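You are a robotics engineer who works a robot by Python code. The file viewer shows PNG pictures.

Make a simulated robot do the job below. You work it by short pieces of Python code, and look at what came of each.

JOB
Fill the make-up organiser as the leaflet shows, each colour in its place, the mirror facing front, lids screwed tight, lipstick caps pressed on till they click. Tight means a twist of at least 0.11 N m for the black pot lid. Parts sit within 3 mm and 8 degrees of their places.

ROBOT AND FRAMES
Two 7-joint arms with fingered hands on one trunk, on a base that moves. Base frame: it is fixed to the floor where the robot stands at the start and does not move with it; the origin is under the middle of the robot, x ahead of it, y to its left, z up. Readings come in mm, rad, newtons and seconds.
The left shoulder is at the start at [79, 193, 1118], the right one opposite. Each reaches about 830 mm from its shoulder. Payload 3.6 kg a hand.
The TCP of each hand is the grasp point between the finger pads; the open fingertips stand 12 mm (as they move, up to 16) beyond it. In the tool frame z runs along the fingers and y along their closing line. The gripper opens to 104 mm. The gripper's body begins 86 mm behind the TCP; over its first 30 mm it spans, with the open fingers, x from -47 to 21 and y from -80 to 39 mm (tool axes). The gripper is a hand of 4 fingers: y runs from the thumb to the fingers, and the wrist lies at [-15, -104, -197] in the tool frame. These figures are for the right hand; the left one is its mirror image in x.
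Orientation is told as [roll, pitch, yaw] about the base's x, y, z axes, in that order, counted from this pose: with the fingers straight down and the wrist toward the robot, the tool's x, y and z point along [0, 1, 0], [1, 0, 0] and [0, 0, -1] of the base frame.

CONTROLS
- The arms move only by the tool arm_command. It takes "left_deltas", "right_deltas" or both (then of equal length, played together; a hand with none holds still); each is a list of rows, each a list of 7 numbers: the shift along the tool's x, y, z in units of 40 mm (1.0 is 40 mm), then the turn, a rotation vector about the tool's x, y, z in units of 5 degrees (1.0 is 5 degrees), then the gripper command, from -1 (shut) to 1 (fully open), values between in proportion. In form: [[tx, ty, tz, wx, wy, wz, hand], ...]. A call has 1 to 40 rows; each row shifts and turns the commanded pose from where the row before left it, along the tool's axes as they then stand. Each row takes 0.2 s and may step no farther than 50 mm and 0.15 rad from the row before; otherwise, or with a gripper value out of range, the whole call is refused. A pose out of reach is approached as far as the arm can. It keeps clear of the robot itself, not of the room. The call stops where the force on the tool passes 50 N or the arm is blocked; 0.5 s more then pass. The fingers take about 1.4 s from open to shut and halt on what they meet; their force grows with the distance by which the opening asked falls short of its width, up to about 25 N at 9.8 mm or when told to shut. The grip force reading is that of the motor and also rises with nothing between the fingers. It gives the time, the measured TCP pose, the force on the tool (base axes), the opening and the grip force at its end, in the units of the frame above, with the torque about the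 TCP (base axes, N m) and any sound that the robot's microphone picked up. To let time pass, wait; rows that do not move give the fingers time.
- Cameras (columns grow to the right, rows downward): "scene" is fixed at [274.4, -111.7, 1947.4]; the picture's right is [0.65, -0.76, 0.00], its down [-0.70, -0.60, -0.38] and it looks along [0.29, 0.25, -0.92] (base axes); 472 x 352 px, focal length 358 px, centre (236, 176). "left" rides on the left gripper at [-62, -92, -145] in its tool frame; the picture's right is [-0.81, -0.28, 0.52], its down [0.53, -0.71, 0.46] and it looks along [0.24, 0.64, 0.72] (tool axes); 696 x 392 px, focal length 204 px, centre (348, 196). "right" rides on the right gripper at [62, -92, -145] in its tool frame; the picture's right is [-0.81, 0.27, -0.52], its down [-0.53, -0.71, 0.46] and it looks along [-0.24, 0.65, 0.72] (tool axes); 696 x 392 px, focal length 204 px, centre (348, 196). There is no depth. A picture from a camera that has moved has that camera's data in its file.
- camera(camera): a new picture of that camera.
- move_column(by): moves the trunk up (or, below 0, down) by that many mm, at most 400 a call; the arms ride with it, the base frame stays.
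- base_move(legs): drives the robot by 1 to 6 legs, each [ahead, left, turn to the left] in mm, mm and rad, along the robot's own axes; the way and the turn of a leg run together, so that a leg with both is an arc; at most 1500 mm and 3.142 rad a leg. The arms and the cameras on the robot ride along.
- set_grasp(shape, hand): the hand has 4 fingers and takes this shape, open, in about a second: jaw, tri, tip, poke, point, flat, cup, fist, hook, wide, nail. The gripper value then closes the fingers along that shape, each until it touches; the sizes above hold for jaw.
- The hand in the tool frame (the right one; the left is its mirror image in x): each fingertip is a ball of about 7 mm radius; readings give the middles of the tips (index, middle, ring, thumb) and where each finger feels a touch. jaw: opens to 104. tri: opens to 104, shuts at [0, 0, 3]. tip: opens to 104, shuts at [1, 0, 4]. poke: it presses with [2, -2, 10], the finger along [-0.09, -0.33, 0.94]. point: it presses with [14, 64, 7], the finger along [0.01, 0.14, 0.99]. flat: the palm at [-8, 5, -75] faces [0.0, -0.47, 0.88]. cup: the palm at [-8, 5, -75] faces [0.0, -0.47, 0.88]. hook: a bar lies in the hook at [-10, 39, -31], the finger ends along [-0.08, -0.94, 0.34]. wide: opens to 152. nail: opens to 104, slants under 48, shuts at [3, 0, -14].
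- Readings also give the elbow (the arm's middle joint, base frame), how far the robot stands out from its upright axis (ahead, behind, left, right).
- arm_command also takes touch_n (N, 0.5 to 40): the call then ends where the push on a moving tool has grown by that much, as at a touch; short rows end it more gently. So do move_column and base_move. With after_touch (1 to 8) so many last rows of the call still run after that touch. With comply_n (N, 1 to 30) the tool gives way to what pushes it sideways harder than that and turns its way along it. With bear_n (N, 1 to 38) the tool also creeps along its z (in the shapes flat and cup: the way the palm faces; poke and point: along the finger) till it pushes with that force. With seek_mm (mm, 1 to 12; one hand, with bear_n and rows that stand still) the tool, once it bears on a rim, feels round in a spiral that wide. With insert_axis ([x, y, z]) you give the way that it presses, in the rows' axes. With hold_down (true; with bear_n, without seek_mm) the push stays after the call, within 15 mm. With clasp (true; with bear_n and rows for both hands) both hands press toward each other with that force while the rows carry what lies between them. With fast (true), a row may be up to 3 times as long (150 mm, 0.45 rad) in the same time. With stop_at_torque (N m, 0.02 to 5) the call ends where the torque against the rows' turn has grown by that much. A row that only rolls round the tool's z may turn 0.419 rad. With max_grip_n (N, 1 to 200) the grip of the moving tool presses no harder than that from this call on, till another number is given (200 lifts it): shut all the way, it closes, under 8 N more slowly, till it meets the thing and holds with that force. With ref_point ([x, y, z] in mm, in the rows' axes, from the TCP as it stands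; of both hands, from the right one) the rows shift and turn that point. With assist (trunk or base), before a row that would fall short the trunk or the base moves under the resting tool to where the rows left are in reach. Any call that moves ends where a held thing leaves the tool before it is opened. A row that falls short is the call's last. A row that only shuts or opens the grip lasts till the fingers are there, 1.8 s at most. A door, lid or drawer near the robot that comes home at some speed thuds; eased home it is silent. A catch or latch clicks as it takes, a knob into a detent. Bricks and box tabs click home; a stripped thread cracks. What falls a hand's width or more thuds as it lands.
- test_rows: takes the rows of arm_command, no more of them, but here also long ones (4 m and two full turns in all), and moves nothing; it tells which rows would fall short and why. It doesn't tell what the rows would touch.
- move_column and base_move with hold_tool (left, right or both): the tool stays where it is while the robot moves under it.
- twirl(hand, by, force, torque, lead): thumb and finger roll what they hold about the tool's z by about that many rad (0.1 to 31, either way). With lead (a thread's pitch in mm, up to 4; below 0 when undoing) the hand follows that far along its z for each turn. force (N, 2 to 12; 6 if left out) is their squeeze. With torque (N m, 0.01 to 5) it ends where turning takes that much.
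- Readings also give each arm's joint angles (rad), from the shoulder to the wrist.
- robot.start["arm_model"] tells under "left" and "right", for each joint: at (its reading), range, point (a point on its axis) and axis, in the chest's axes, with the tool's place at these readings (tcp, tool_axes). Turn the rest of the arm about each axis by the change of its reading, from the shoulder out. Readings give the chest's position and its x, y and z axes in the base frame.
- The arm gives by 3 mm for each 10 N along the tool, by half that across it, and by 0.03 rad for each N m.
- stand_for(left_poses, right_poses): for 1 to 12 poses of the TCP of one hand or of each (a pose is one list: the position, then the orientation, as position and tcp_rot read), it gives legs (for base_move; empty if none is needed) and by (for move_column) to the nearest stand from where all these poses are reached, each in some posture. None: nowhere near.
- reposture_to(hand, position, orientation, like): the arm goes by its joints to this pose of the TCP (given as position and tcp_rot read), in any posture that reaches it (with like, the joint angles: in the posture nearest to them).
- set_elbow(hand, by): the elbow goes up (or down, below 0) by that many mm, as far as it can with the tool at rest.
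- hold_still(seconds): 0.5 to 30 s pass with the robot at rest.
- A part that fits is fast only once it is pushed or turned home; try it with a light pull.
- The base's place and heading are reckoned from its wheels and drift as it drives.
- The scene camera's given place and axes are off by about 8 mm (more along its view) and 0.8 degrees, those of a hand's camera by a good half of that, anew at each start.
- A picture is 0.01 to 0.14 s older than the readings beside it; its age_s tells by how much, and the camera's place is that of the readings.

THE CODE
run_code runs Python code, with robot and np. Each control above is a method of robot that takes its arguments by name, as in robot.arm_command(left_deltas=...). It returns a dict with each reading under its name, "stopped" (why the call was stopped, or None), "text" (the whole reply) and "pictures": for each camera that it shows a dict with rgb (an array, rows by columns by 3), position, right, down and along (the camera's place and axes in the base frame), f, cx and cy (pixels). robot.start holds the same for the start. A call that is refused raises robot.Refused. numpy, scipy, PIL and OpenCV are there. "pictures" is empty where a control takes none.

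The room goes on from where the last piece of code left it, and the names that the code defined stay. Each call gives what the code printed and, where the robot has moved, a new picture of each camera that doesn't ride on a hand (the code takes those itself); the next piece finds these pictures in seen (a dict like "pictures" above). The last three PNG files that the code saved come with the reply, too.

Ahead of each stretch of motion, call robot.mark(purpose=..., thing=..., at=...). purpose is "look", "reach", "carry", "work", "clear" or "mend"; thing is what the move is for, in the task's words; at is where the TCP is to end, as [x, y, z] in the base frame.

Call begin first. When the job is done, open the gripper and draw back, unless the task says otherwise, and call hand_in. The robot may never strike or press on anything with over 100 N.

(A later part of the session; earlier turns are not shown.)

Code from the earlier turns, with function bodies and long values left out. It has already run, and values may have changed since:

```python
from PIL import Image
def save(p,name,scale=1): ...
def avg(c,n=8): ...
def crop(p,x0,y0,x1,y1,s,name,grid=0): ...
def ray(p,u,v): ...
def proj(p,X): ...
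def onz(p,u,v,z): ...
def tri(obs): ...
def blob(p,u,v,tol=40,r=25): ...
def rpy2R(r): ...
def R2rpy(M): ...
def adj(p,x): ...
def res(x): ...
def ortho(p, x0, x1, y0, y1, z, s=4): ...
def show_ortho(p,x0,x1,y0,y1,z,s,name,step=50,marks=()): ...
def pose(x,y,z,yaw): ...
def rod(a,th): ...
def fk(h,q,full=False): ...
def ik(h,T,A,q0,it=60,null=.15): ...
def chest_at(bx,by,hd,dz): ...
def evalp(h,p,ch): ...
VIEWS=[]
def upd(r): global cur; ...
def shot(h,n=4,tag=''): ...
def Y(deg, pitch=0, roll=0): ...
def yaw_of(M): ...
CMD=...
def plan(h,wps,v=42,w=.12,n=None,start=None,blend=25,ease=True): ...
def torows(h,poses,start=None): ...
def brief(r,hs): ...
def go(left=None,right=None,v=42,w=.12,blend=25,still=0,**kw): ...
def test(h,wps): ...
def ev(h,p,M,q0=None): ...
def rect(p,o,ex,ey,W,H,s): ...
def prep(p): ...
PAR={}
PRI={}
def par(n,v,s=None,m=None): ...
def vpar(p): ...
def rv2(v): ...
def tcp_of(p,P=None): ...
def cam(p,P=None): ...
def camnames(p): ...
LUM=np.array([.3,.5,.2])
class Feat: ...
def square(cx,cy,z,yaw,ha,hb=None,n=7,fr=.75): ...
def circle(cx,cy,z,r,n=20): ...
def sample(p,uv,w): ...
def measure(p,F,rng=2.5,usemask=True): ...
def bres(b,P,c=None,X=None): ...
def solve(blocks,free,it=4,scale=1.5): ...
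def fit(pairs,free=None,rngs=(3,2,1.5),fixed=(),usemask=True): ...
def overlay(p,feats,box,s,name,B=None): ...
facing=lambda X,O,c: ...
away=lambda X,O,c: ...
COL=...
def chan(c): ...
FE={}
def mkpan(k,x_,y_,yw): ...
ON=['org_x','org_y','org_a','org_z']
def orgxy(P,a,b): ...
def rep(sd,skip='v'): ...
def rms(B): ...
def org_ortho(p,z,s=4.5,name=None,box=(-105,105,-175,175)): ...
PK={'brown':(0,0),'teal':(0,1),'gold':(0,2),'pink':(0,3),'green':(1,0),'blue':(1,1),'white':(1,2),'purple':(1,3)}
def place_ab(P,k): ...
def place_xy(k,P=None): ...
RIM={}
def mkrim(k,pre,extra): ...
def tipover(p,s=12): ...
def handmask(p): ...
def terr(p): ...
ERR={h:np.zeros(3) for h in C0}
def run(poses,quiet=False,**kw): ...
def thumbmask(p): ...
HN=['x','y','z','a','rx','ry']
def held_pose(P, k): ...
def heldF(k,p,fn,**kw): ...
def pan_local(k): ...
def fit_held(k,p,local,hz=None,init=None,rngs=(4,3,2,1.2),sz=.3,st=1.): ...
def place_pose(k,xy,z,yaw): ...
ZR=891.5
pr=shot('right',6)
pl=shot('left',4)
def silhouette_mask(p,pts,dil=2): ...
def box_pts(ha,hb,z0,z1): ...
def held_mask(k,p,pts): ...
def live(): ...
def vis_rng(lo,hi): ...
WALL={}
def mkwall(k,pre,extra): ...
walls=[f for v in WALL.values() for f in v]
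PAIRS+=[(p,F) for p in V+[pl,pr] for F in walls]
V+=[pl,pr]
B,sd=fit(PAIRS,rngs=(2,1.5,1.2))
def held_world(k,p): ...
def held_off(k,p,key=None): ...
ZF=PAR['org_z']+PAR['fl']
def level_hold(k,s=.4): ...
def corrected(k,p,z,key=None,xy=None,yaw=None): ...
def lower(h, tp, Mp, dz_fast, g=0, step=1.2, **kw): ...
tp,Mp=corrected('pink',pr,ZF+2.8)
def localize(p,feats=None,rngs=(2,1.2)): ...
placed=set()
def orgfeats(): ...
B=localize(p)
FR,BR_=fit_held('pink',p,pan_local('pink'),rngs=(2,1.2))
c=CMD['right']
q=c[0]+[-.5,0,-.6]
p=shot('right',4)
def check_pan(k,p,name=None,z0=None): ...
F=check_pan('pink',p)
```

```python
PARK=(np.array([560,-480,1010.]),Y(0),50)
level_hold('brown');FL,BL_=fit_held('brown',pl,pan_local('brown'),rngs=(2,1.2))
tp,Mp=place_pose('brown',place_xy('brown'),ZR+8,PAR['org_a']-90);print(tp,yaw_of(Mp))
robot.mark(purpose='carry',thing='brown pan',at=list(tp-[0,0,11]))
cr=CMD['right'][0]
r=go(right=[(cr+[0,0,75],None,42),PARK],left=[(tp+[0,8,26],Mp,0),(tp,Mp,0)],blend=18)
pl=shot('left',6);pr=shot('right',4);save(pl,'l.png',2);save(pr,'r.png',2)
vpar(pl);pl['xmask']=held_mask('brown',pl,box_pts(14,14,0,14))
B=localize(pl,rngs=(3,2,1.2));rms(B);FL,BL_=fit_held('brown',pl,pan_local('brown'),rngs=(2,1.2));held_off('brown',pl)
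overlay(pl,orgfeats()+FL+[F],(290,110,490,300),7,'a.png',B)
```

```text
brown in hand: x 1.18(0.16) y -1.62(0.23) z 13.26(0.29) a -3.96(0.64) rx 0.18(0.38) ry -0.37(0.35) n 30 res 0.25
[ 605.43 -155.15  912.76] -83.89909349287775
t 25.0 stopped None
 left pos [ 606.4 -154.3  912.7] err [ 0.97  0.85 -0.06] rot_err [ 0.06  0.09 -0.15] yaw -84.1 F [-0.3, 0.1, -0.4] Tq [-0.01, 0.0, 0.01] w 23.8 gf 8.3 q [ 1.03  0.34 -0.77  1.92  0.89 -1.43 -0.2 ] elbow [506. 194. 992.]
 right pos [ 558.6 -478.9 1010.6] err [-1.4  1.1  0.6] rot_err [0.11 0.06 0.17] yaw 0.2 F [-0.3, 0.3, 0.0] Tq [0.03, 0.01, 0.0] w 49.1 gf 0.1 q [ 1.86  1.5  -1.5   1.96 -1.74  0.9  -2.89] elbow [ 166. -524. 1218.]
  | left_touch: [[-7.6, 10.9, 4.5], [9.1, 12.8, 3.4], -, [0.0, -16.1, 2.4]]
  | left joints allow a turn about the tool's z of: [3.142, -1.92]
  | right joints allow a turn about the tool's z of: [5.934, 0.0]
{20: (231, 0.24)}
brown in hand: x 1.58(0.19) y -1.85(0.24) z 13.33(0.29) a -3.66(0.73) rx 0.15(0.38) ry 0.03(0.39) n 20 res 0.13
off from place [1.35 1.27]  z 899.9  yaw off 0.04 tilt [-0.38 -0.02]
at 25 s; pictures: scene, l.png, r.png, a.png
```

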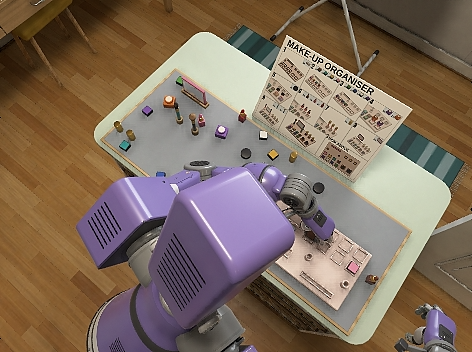

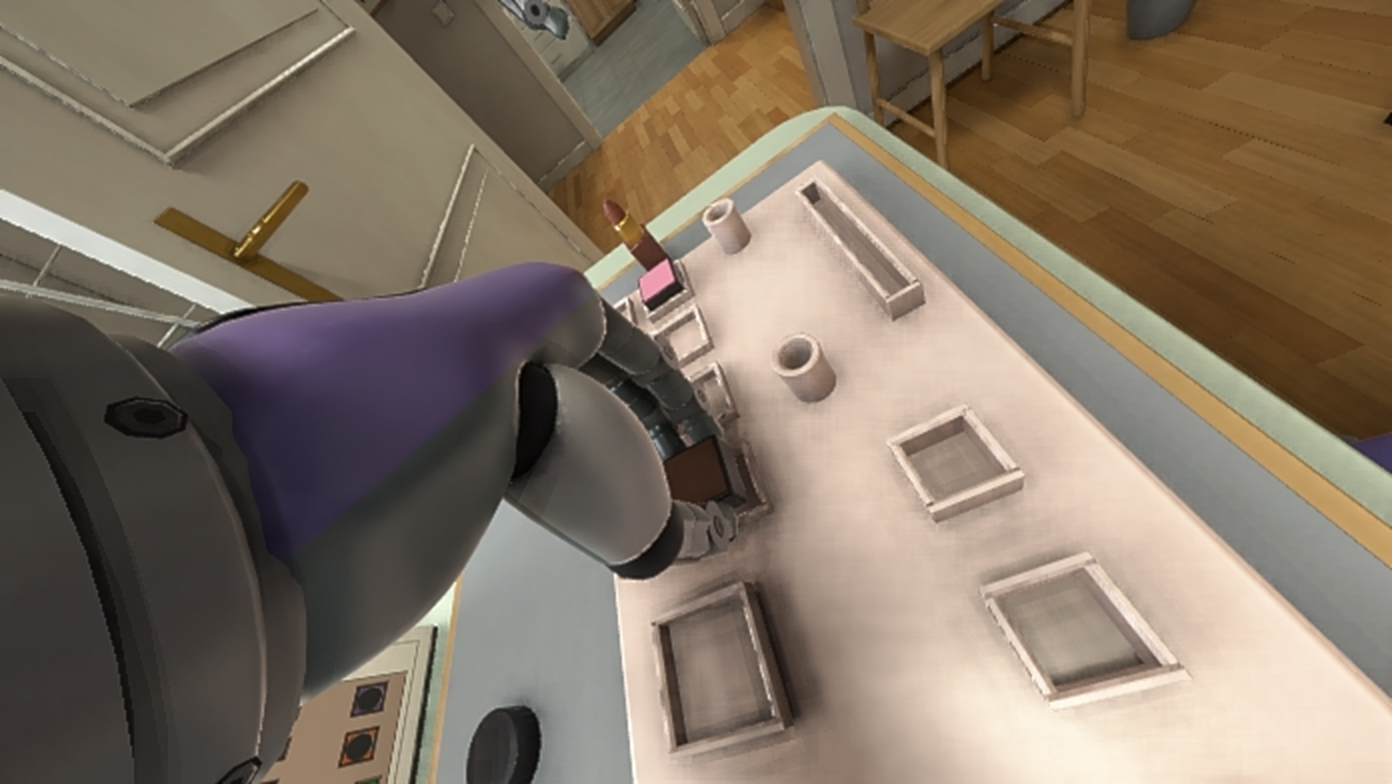

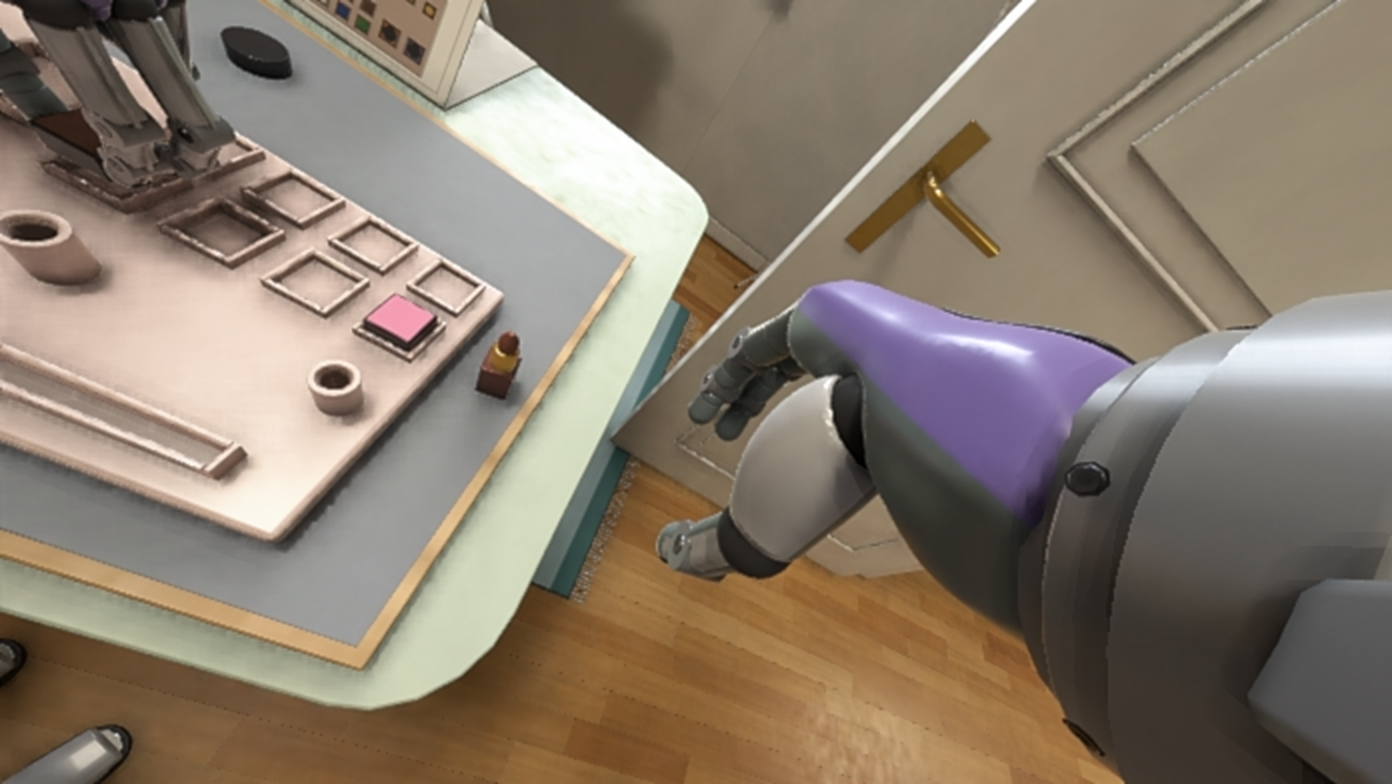

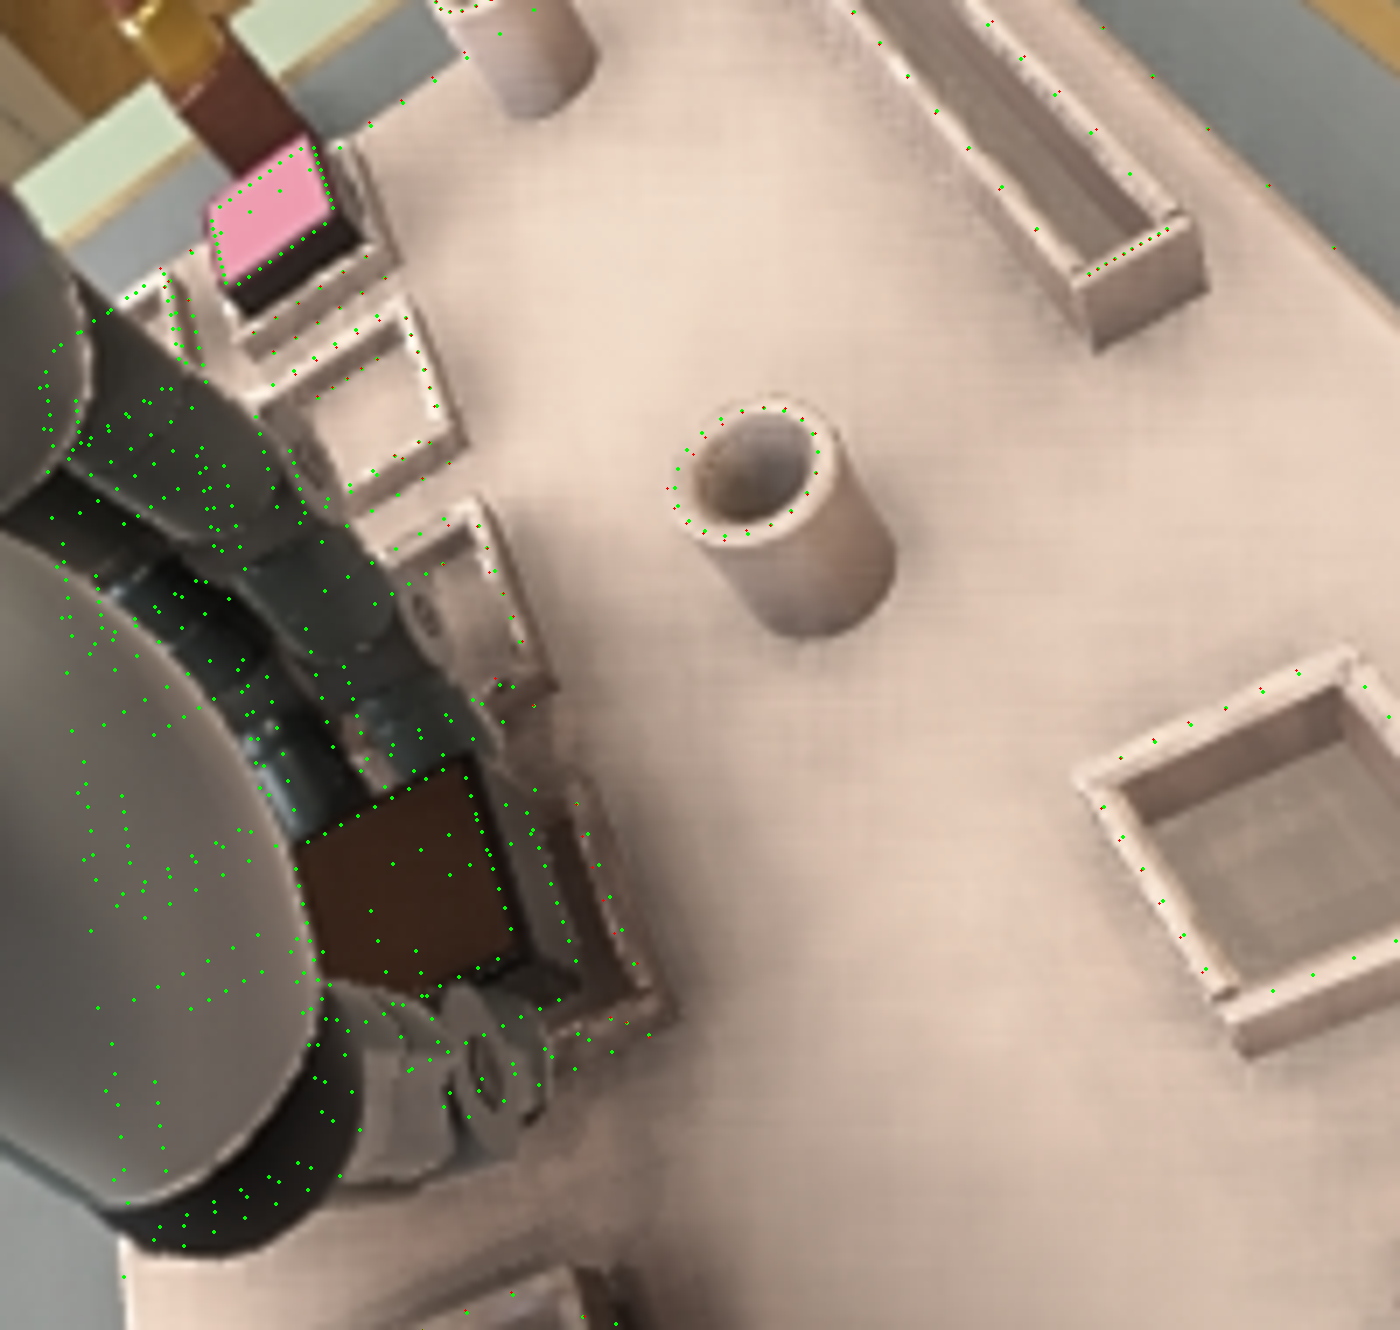

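```python
def sample_ridge_width(): pass
_old_measure=measure
def measure(p,F,rng=2.5,usemask=True):
    if F.kind!='ridge': return _old_measure(p,F,rng,usemask)
    c=cam(p);X,Tn,O=F.fn(PAR);d=X-c['position'];ok=d@c['along']>30
    if not ok.any(): return None
    uv=proj(c,X);t=proj(c,X+.2*Tn)-uv;t/=np.linalg.norm(t,axis=1)[:,None]+1e-9
    n=np.stack([-t[:,1],t[:,0]],1);sc=np.sum(n*(proj(c,X+.2*O)-uv),1)/.2;n*=np.sign(sc)[:,None]
    ok&=(uv[:,0]>5)&(uv[:,0]<691)&(uv[:,1]>5)&(uv[:,1]<387)&(np.abs(sc)>.35)
    idx=np.nonzero(ok)[0]
    if usemask: idx=idx[~handmask(p)[uv[idx,1].astype(int),uv[idx,0].astype(int)]]
    if 'xmask' in p: idx=idx[~p['xmask'][uv[idx,1].astype(int),uv[idx,0].astype(int)]]
    if len(idx)==0: return None
    hw=np.maximum(.7,1.2*np.abs(sc[idx]));ss=np.arange(-rng,rng+.01,.125)
    def at(o):
        G=uv[idx,None,None,:]+(ss[None,:]+o[:,None])[:,:,None,None]*n[idx,None,None,:]+np.array([-.7,.7])[None,None,:,None]*t[idx,None,None,:]
        return sample(p,G,F.w).mean(2)
    g=.5*(at(-hw+.6)+at(hw-.6))-.5*(at(-hw-.7)+at(hw+.7))
    k=np.argmax(g,1);r_=np.arange(len(idx));good=(k>0)&(k<len(ss)-1)&(g[r_,k]>F.minc)
    if not good.any(): return None
    idx=idx[good];return dict(p=p,F=F,idx=idx,m=uv[idx]+ss[k][good,None]*n[idx],n=n[idx])
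vpar(pr)
pr['xmask']=np.zeros((392,696),bool);pr['xmask'][:108,:125]=True
Fp=check_pan('pink',pl);p19=VIEWS[19]
PAIRS+=[(p,F) for p in(pl,pr) for F in orgfeats()]+[(pl,Fp),(pr,Fp)];V+=[pl,pr]
B,sd=fit(PAIRS,rngs=(2,1.5,1.2));rep(sd);rms(B)
ZF=PAR['org_z']+PAR['fl']
print('pink off',np.array([PAR['pink_px'],PAR['pink_py']])-place_xy('pink'),PAR['pink_pz']-ZF)
FL,BL_=fit_held('brown',pl,pan_local('brown'),rngs=(2,1.2));held_off('brown',pl)
overlay(pr,[Fp],(150,120,280,220),10,'a.png')
```

```text
blue_a 34.21(0.32)  blue_x 453.18(0.47)  blue_y 331.33(0.49)  brown_a 9.84(0.48)  brown_x 556.05(0.45)  brown_y 315.01(0.48)  fl 2.50(0.17)  gold_a -9.36(0.43)  gold_x 752.43(0.51)  gold_y 102.03(0.53)  left_r0 6.80(0.52)  left_r1 0.05(0.75)  left_r2 -3.00(0.87)  left_t0 4.12(0.48)  left_t1 8.94(0.49)  left_t2 8.21(0.47)  ls_a -55.02(0.08)  ls_b 139.90(0.17)  ls_db 49.87(0.08)  ls_h 17.40(0.18)  ls_ht 17.92(0.22)  ls_r 12.46(0.03)  ls_ro 14.88(0.18)  org_a 2.08(0.05)  org_ha 99.94(0.09)  org_hb 169.70(0.15)  org_x 578.01(0.57)  org_y -165.11(0.58)  org_z 882.54(0.39)  pan_h 13.92(0.21)  pan_s1 12.42(0.03)  pan_s2 13.60(0.12)  pink_a 12.39(0.48)  pink_pa 2.39(0.77)  pink_prx -1.43(0.67)  pink_pry 0.62(0.82)  pink_px 610.67(0.69)  pink_py -304.69(0.66)  pink_pz 886.04(0.42)  pink_x 794.70(0.65)  pink_y -220.12(0.66)  pk_a 27.94(0.07)  pk_b 9.92(0.11)  pk_da 45.96(0.06)  pk_db 49.97(0.05)  pk_h 8.82(0.14)  pk_ht 8.82(0.17)  pk_r 16.06(0.03)  pk_ri 14.33(0.09)  pk_ro 17.48(0.08)  pt_a 52.09(0.09)  pt_b 137.10(0.17)  pt_db 65.01(0.11)  pt_h 10.99(0.15)  pt_ht 11.24(0.18)  pt_r 21.25(0.05)  pt_ri 19.14(0.14)  pt_ro 22.68(0.11)  purple_a 1.24(1.49)  purple_x 598.38(0.54)  purple_y 538.39(0.59)  right_r0 2.12(0.86)  right_r1 1.46(0.61)  right_r2 0.70(0.91)  right_t0 1.99(0.63)  right_t1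 0.10(0.65)  right_t2 0.13(0.47)  sl_a -77.92(0.10)  sl_b -82.21(0.15)  sl_h 15.24(0.22)  sl_ra 6.14(0.06)  sl_rb 51.80(0.10)  tb_a -27.98(0.09)  tb_b0 -20.02(0.13)  tb_b1 -145.19(0.19)  tb_h 28.10(0.16)  tb_r 8.96(0.04)  white_a 34.54(0.53)  white_x 789.20(0.51)  white_y 171.86(0.53)  zmat 870.34(0.30)
{5: (461, 0.15), 6: (475, 0.16), 7: (340, 0.18), 9: (494, 0.14), 10: (270, 0.17), 11: (79, 0.12), 12: (255, 0.23), 13: (34, 0.09), 17: (380, 0.17), 16: (492, 0.12), 20: (292, 0.13), 21: (410, 0.09)}
pink off [-0.35 -0.69] 1.0010545841834073
brown in hand: x 1.28(0.20) y -1.39(0.23) z 13.34(0.29) a -3.75(0.74) rx 0.21(0.38) ry 0.04(0.39) n 22 res 0.14
off from place [1.53 1.04]  z 899.5  yaw off 0.04 tilt [-0.36 -0.1 ]
at 25 s; pictures: a.png
```

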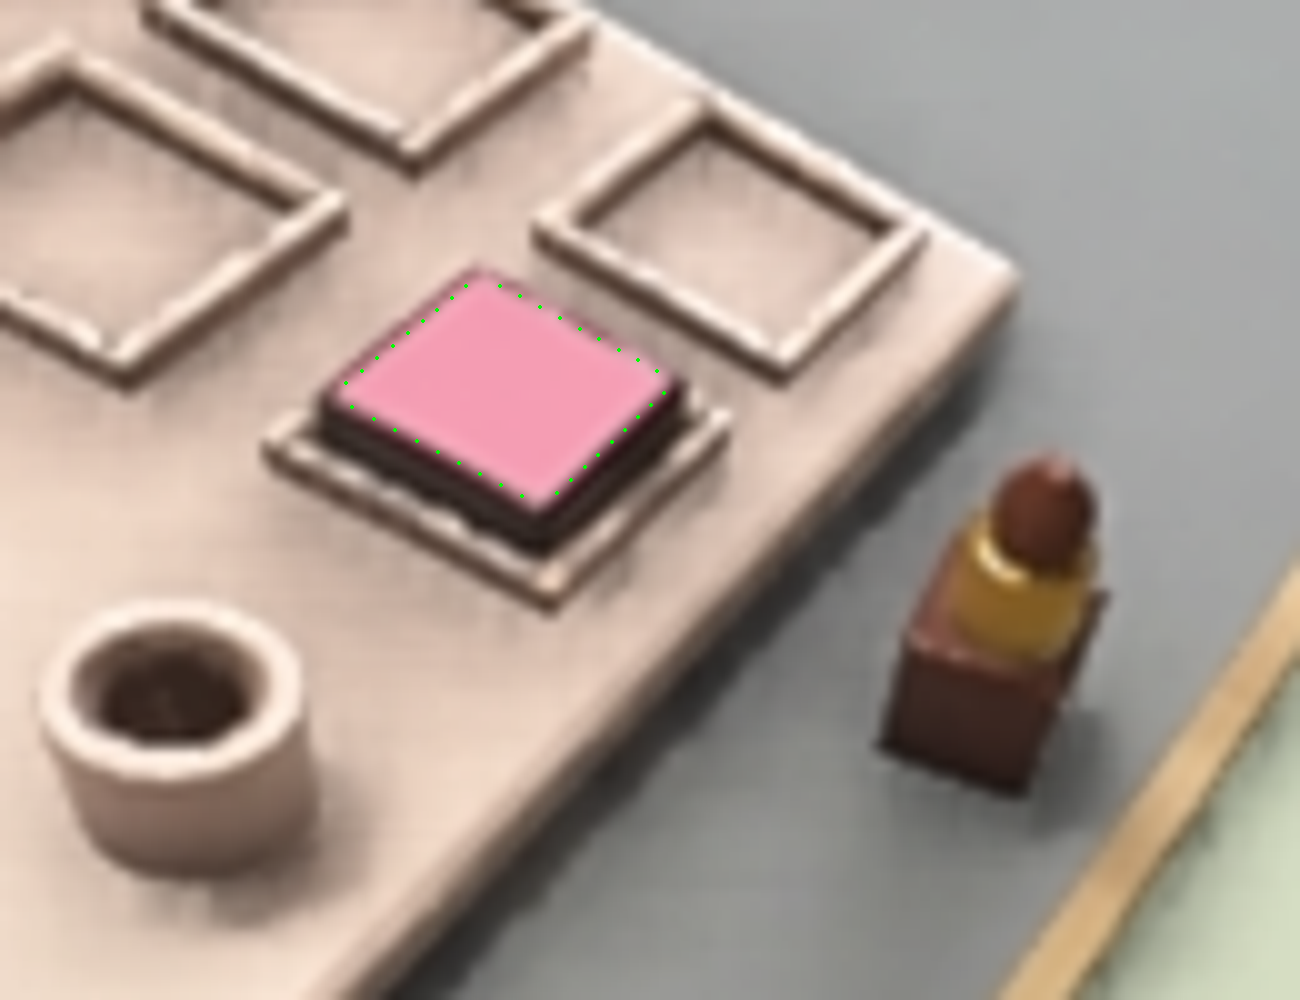

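```python
tp,Mp=corrected('brown',pl,ZF+2.8)
r=lower('left',tp,Mp,5,touch_n=3)
def inplace(k,h,local,pts,show=True):
    p=shot(h,4);vpar(p);p['xmask']=held_mask(k,p,pts);B=localize(p);Fs,B2=fit_held(k,p,local,rngs=(2,1.2));held_off(k,p)
    if show: overlay(p,Fs+[RIM[k]] if k in RIM else Fs,(295,185,405,295),8,'a.png')
    return p
PANBOX=box_pts(14,14,0,14)
p=inplace('brown','left',pan_local('brown'),PANBOX)
```

```text
off from place [1.53 1.04]  z 899.5  yaw off 0.04 tilt [-0.36 -0.1 ]
t 27.1 stopped stopped in row 7 (left hand): the force on the tool changed by as much as was asked; the commanded pose now lies on the row's line, as far along as the tool got
 left pos [ 603.9 -155.3  904.5] err [-0.08  0.86  0.06] rot_err [-0.34  0.03 -0.11] yaw -84.1 F [0.2, 0.5, 1.2] Tq [0.0, -0.03, 0.02] w 23.8 gf 7.8 q [ 1.01  0.34 -0.77  1.91  0.88 -1.41 -0.22] elbow [499. 196. 988.]
  | left_touch: [[-7.8, 11.9, 4.0], [10.2, 13.0, 4.9], -, [-0.3, -15.8, 2.6]]
  | left joints allow a turn about the tool's z of: [2.967, -1.92]
  | stopped in row 7 (left hand): the force on the tool changed by as much as was asked; the commanded pose now lies on the row's line, as far along as the tool got
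brown in hand: x 1.08(0.17) y -1.27(0.23) z 13.23(0.29) a -4.19(0.69) rx 0.04(0.37) ry -0.23(0.37) n 26 res 0.18
off from place [-0.76 -0.15]  z 890.9  yaw off -0.38 tilt [0.19 0.53]
at 27 s; pictures: scene, a.png
```

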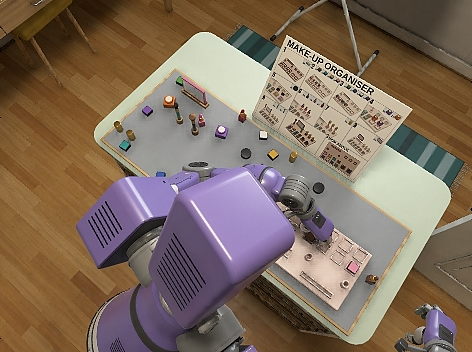

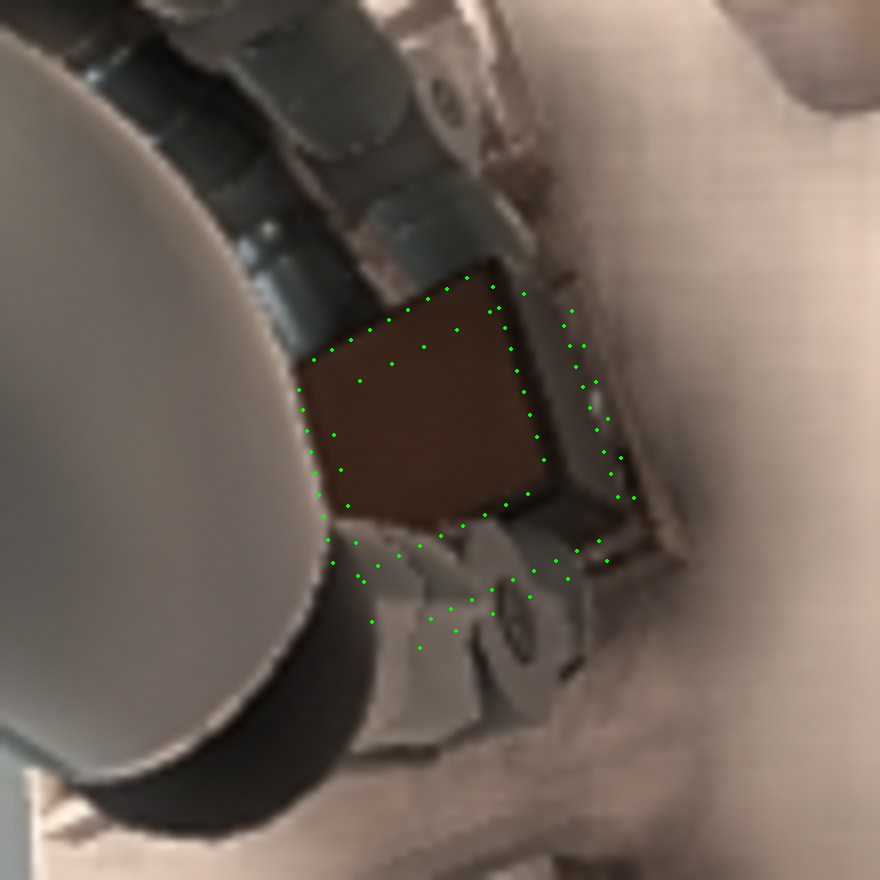

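```python
c=CMD['left'];q=c[0]+[.9,.15,0];Mq=rod([0,0,1],np.radians(.4))@c[1]
r=run({'left':[(q+[0,0,.2],Mq,0)]+[(q-[0,0,k],Mq,0) for k in(1,2,3)]},touch_n=3)
p=inplace('brown','left',pan_local('brown'),PANBOX)
```

```text
t 28.6 stopped stopped in row 4 (left hand): the force on the tool changed by as much as was asked; the commanded pose now lies on the row's line, as far along as the tool got
 left pos [ 604.4 -155.3  904.3] err [ 0.42  0.86 -0.14] rot_err [-0.29  0.15  0.23] yaw -83.7 F [-0.1, -0.1, 1.7] Tq [0.02, 0.01, 0.01] w 24.1 gf 8.1 q [ 1.01  0.34 -0.77  1.91  0.88 -1.41 -0.21] elbow [499. 196. 988.]
  | left_touch: [[-8.0, 11.8, 4.0], [10.7, 13.3, 5.5], -, [-0.7, -16.0, 3.3]]
  | left joints allow a turn about the tool's z of: [2.967, -1.92]
  | stopped in row 4 (left hand): the force on the tool changed by as much as was asked; the commanded pose now lies on the row's line, as far along as the tool got
brown in hand: x 0.97(0.18) y -1.28(0.23) z 13.30(0.29) a -3.71(0.72) rx 0.21(0.38) ry -0.19(0.38) n 26 res 0.20
off from place [-0.35 -0.22]  z 890.6  yaw off 0.56 tilt [0.23 0.37]
at 29 s; pictures: scene, a.png
```

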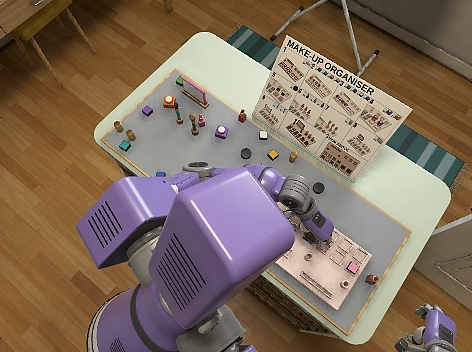

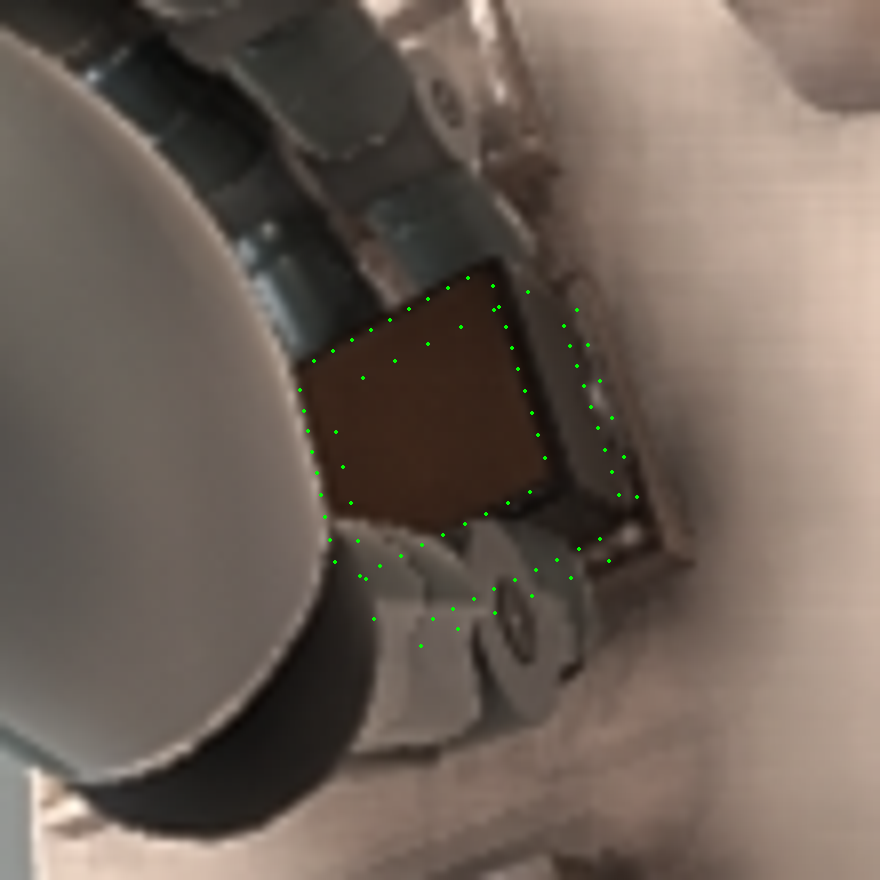

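```python
pr=shot('right',8);vpar(pr)
q=dict(pr);q['rgb']=255*(pr['rgb']/255)**.7
crop(q,0,30,140,130,11,'a.png')
q=dict(p);q['rgb']=255*(p['rgb']/255)**.6
crop(q,320,195,400,285,13,'b.png')
r=upd(robot.hold_still(seconds=.5));print(r['left_wrist_force'],r['left_torque'],r['left_fingertips'],r.get('left_touch'))
```

```text
[-0.4, 0.6, 0.7] [-0.03, 0.01, 0.01] [[-8.7, 16.0, 4.5], [8.6, 18.0, 3.5], [24.7, -3.9, -64.6], [0.6, -21.1, 3.1]] [[-8.4, 11.9, 4.4], [9.8, 12.1, 4.8], None, [-0.7, -15.6, 2.7]]
at 29 s; pictures: scene, a.png, b.png
```

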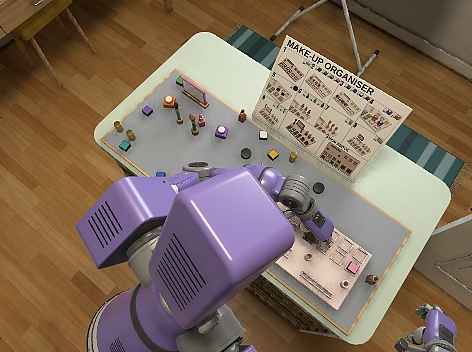

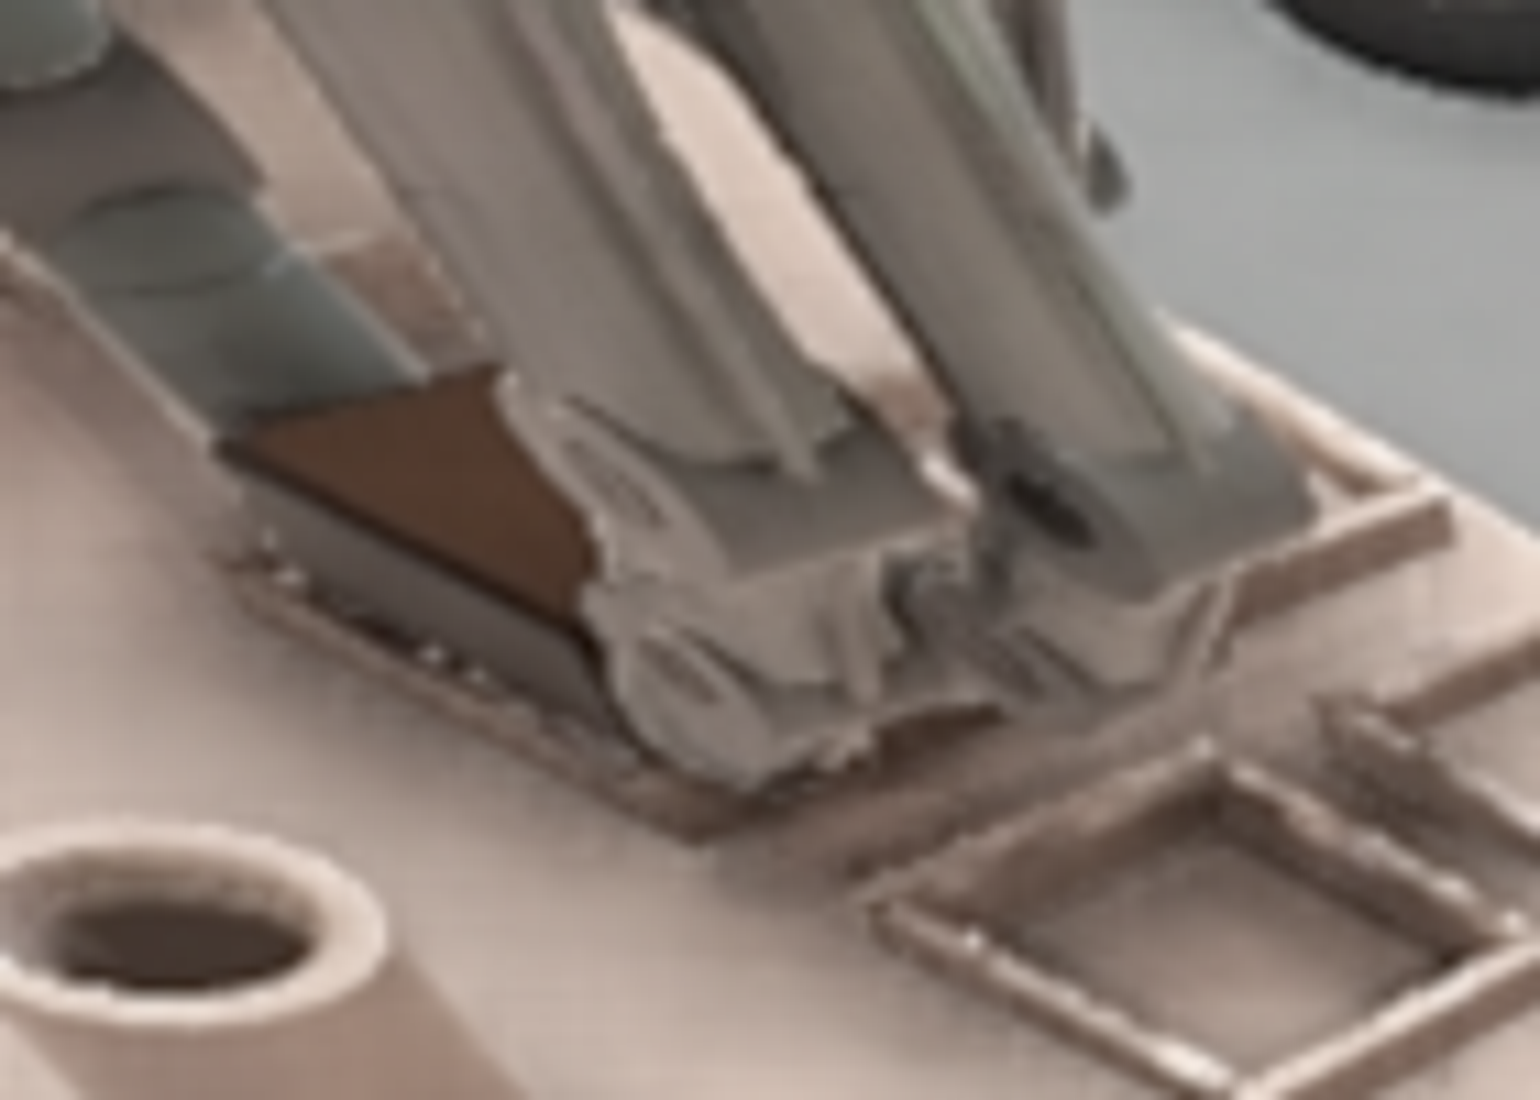

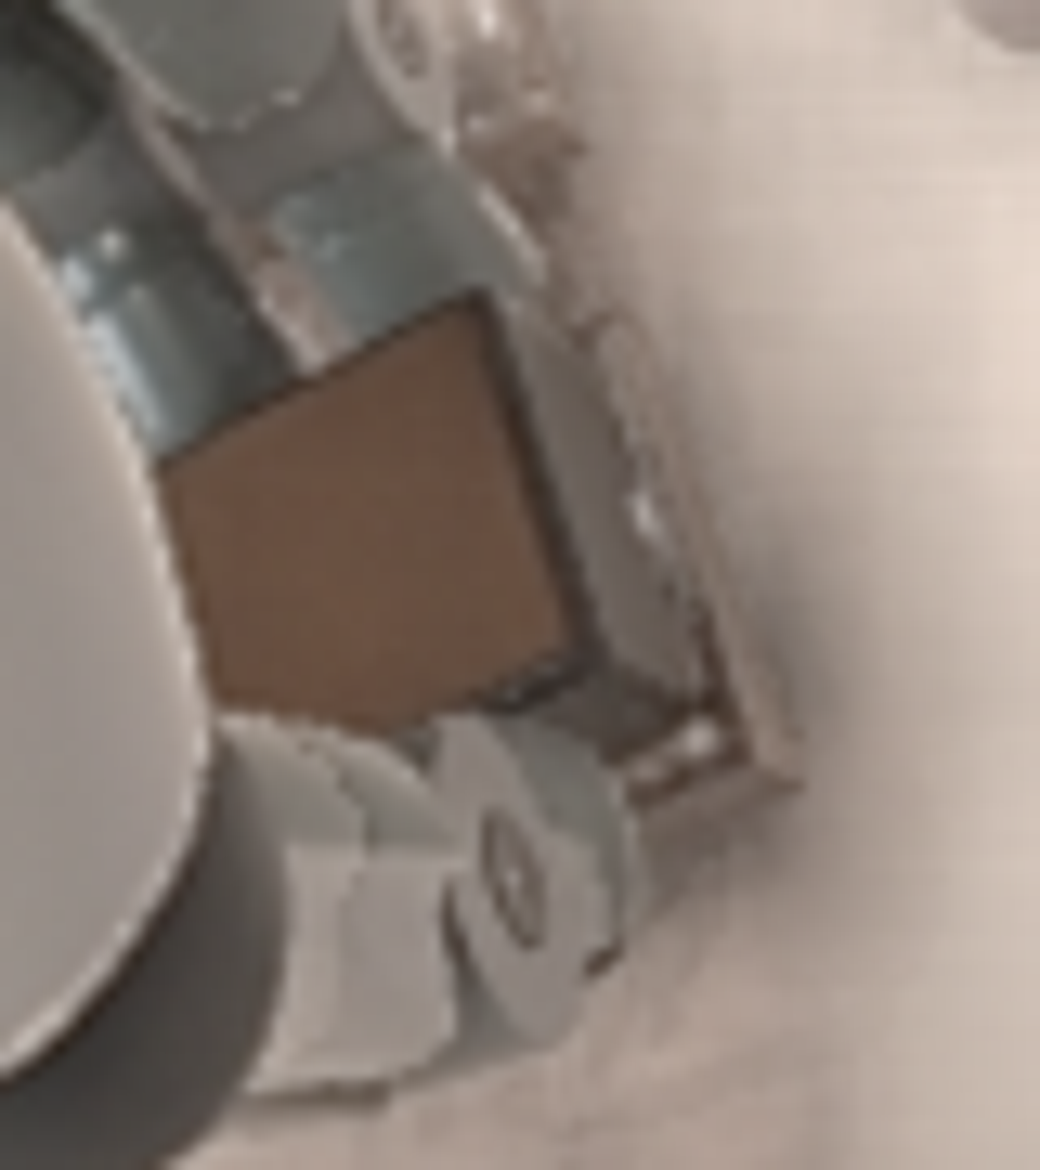

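```python
robot.mark(purpose='clear',thing='brown pan',at=list(CMD['left'][0]+[0,0,60]))
c=CMD['left'];r=run({'left':[(c[0],c[1],36)]})
def seat(k,h):
    p=shot(h,4);vpar(p);p['xmask']=held_mask(k,p,box_pts(14,14,0,20));placed.add(k);localize(p);F=check_pan(k,p)
    o='right' if h=='left' else 'left';p2=shot(o,4);vpar(p2)
    a=np.array(overlay(p,[F],(295,185,405,295),7,None));uv=proj(cam(p2),np.r_[place_xy(k),ZF+10])
    p['xmask']=thumbmask(p);par(k+'_px',PAR[k+'_px'],.4);par(k+'_py',PAR[k+'_py'],.4)
    B,sd=fit([(p,F)],free=F.names,rngs=(4,3,2,1.2),usemask=False)
    print(k,'seat: off',np.array([PAR[k+'_px'],PAR[k+'_py']])-place_xy(k),'dz %.1f'%(PAR[k+'_pz']-ZF),'yaw %.1f tilt %.1f %.1f'%(PAR[k+'_pa']-PAR['org_a'],PAR[k+'_prx'],PAR[k+'_pry']))
    if 0<uv[0]<696 and 0<uv[1]<392: a=np.hstack([a,np.array(overlay(p2,[],(uv[0]-55,uv[1]-55,int(uv[0]-55)+110,int(uv[1]-55)+110),7,None).resize((770,770)))])
    Image.fromarray(a).save('a.png')
seat('brown','left')
```

```text
t 30.4 stopped None
 left pos [ 604.4 -155.9  903.9] err [ 0.42  0.26 -0.54] rot_err [-0.29  0.15  0.23] yaw -83.7 F [-0.7, -0.2, -0.1] Tq [0.01, 0.0, 0.01] w 35.4 gf 0.0 q [ 1.01  0.34 -0.77  1.91  0.88 -1.41 -0.21] elbow [499. 196. 988.]
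  | left_mean force: [0.07, 0.0, 0.63]
  | right_mean force: [0.21, -0.28, 0.2]
  | left joints allow a turn about the tool's z of: [2.967, -1.92]
brown seat: off [0.17 0.05] dz 0.1 yaw 0.1 tilt 1.7 1.4
at 30 s; pictures: scene, a.png
```

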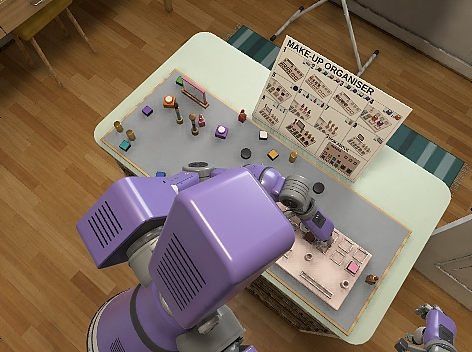

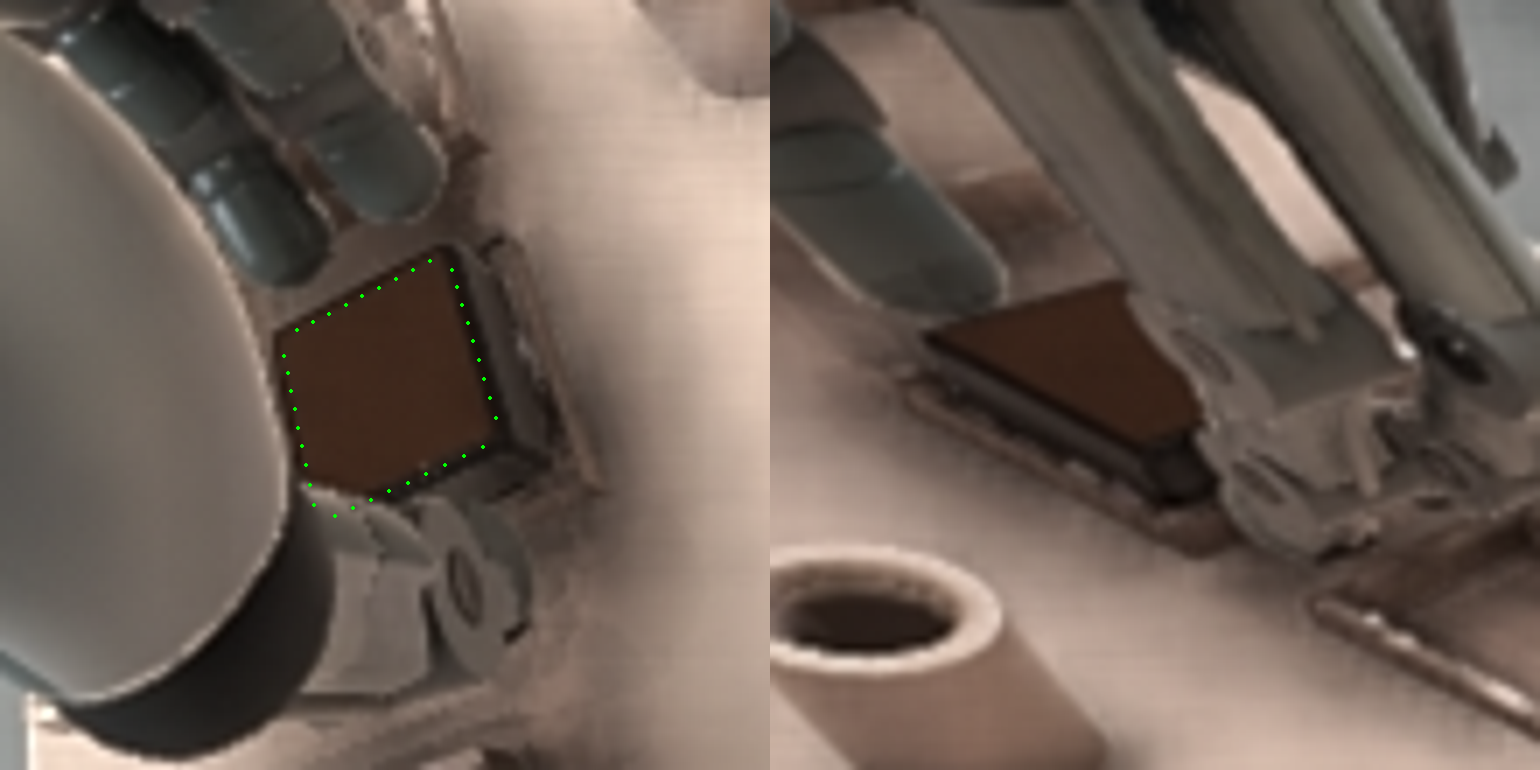

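```python
def cyl_sil(cx,cy,z0,z1,r,cp,n=5,top=True,bot=True,sides=True,nc=16):
    # outline of an upright cylinder seen from cp; fixed number of points
    d=np.array([cp[0]-cx,cp[1]-cy]);D=np.linalg.norm(d);a0=np.arctan2(d[1],d[0]);b=np.arccos(min(r/D,.999));X=[];Tn=[];O=[]
    def add(a,z,t=None):
        o=np.array([np.cos(a),np.sin(a),0]);X.append([cx+r*o[0],cy+r*o[1],z]);O.append(o);Tn.append([-o[1],o[0],0] if t is None else t)
    if sides:
        for s in(-1,1):
            for z in np.linspace(z0,z1,n+2)[1:-1]: add(a0+s*b,z,[0,0,1.])
    if top:
        for a in np.linspace(b+.3,2*np.pi-b-.3,nc//2): add(a0+a,z1)
    if bot:
        for a in np.linspace(-b+.3,b-.3,nc//2): add(a0+a,z0)
    return np.array(X),np.array(Tn),np.array(O)
GOLD=chan((170,130,45))-.12
par('cap_r',10.5,2);par('cap_h',40,5);par('lid_r',17.5,2);par('lid_h',11,3)
def capF(k,p):
    cp=cam(p)['position'];return Feat(k,[k+'_x',k+'_y','cap_r','cap_h','zmat'],lambda P:cyl_sil(P[k+'_x'],P[k+'_y'],P['zmat'],P['zmat']+P['cap_h'],P['cap_r'],cp),GOLD,minc=8)
def lidF(k,p):
    cp=cam(p)['position'];return Feat(k,[k+'_x',k+'_y','lid_r','lid_h','zmat'],lambda P:cyl_sil(P[k+'_x'],P[k+'_y'],P['zmat'],P['zmat']+P['lid_h'],P['lid_r'],cp,n=1,nc=20),-LUM,minc=15)
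for k,(a,b) in dict(capA=(487,563),capB=(493,508),capC=(780,44),lid1=(696,175),lid2=(754,-82)).items(): par(k+'_x',a);par(k+'_y',b)
VV=[VIEWS[i] for i in(5,6,7,9,10,11,12,13,16,17,20,21)]
pairs=[(p,capF('capC',p)) for p in VV if p['id'] in(5,6,9,11,13)]+[(p,lidF(k,p)) for p in VV for k in('lid1','lid2')]
B,sd=fit(pairs,free=['capC_x','capC_y','cap_r','cap_h','lid1_x','lid1_y','lid2_x','lid2_y','lid_r','lid_h'],rngs=(5,3,2,1.2));rep(sd);rms(B)
p=VIEWS[11];overlay(p,[f for q,f in pairs if q is p],(50,10,240,220),6,'a.png',B)
p=VIEWS[7];save(p,'b.png',2)
```

```text
capC_x 782.84(0.08)  capC_y 43.37(0.12)  cap_r 10.56(0.06)  cap_h 39.46(0.19)  lid1_x 697.46(0.09)  lid1_y 173.75(0.08)  lid2_x 756.09(0.06)  lid2_y -82.79(0.06)  lid_r 17.76(0.04)  lid_h 11.95(0.11)
{5: (70, 0.18), 6: (70, 0.21), 9: (63, 0.19), 11: (45, 0.17), 13: (29, 0.26), 7: (41, 0.17), 10: (13, 0.12), 12: (22, 0.18), 16: (22, 0.3), 17: (22, 0.16), 20: (15, 0.39), 21: (13, 0.19)}
at 30 s; pictures: a.png, b.png
```

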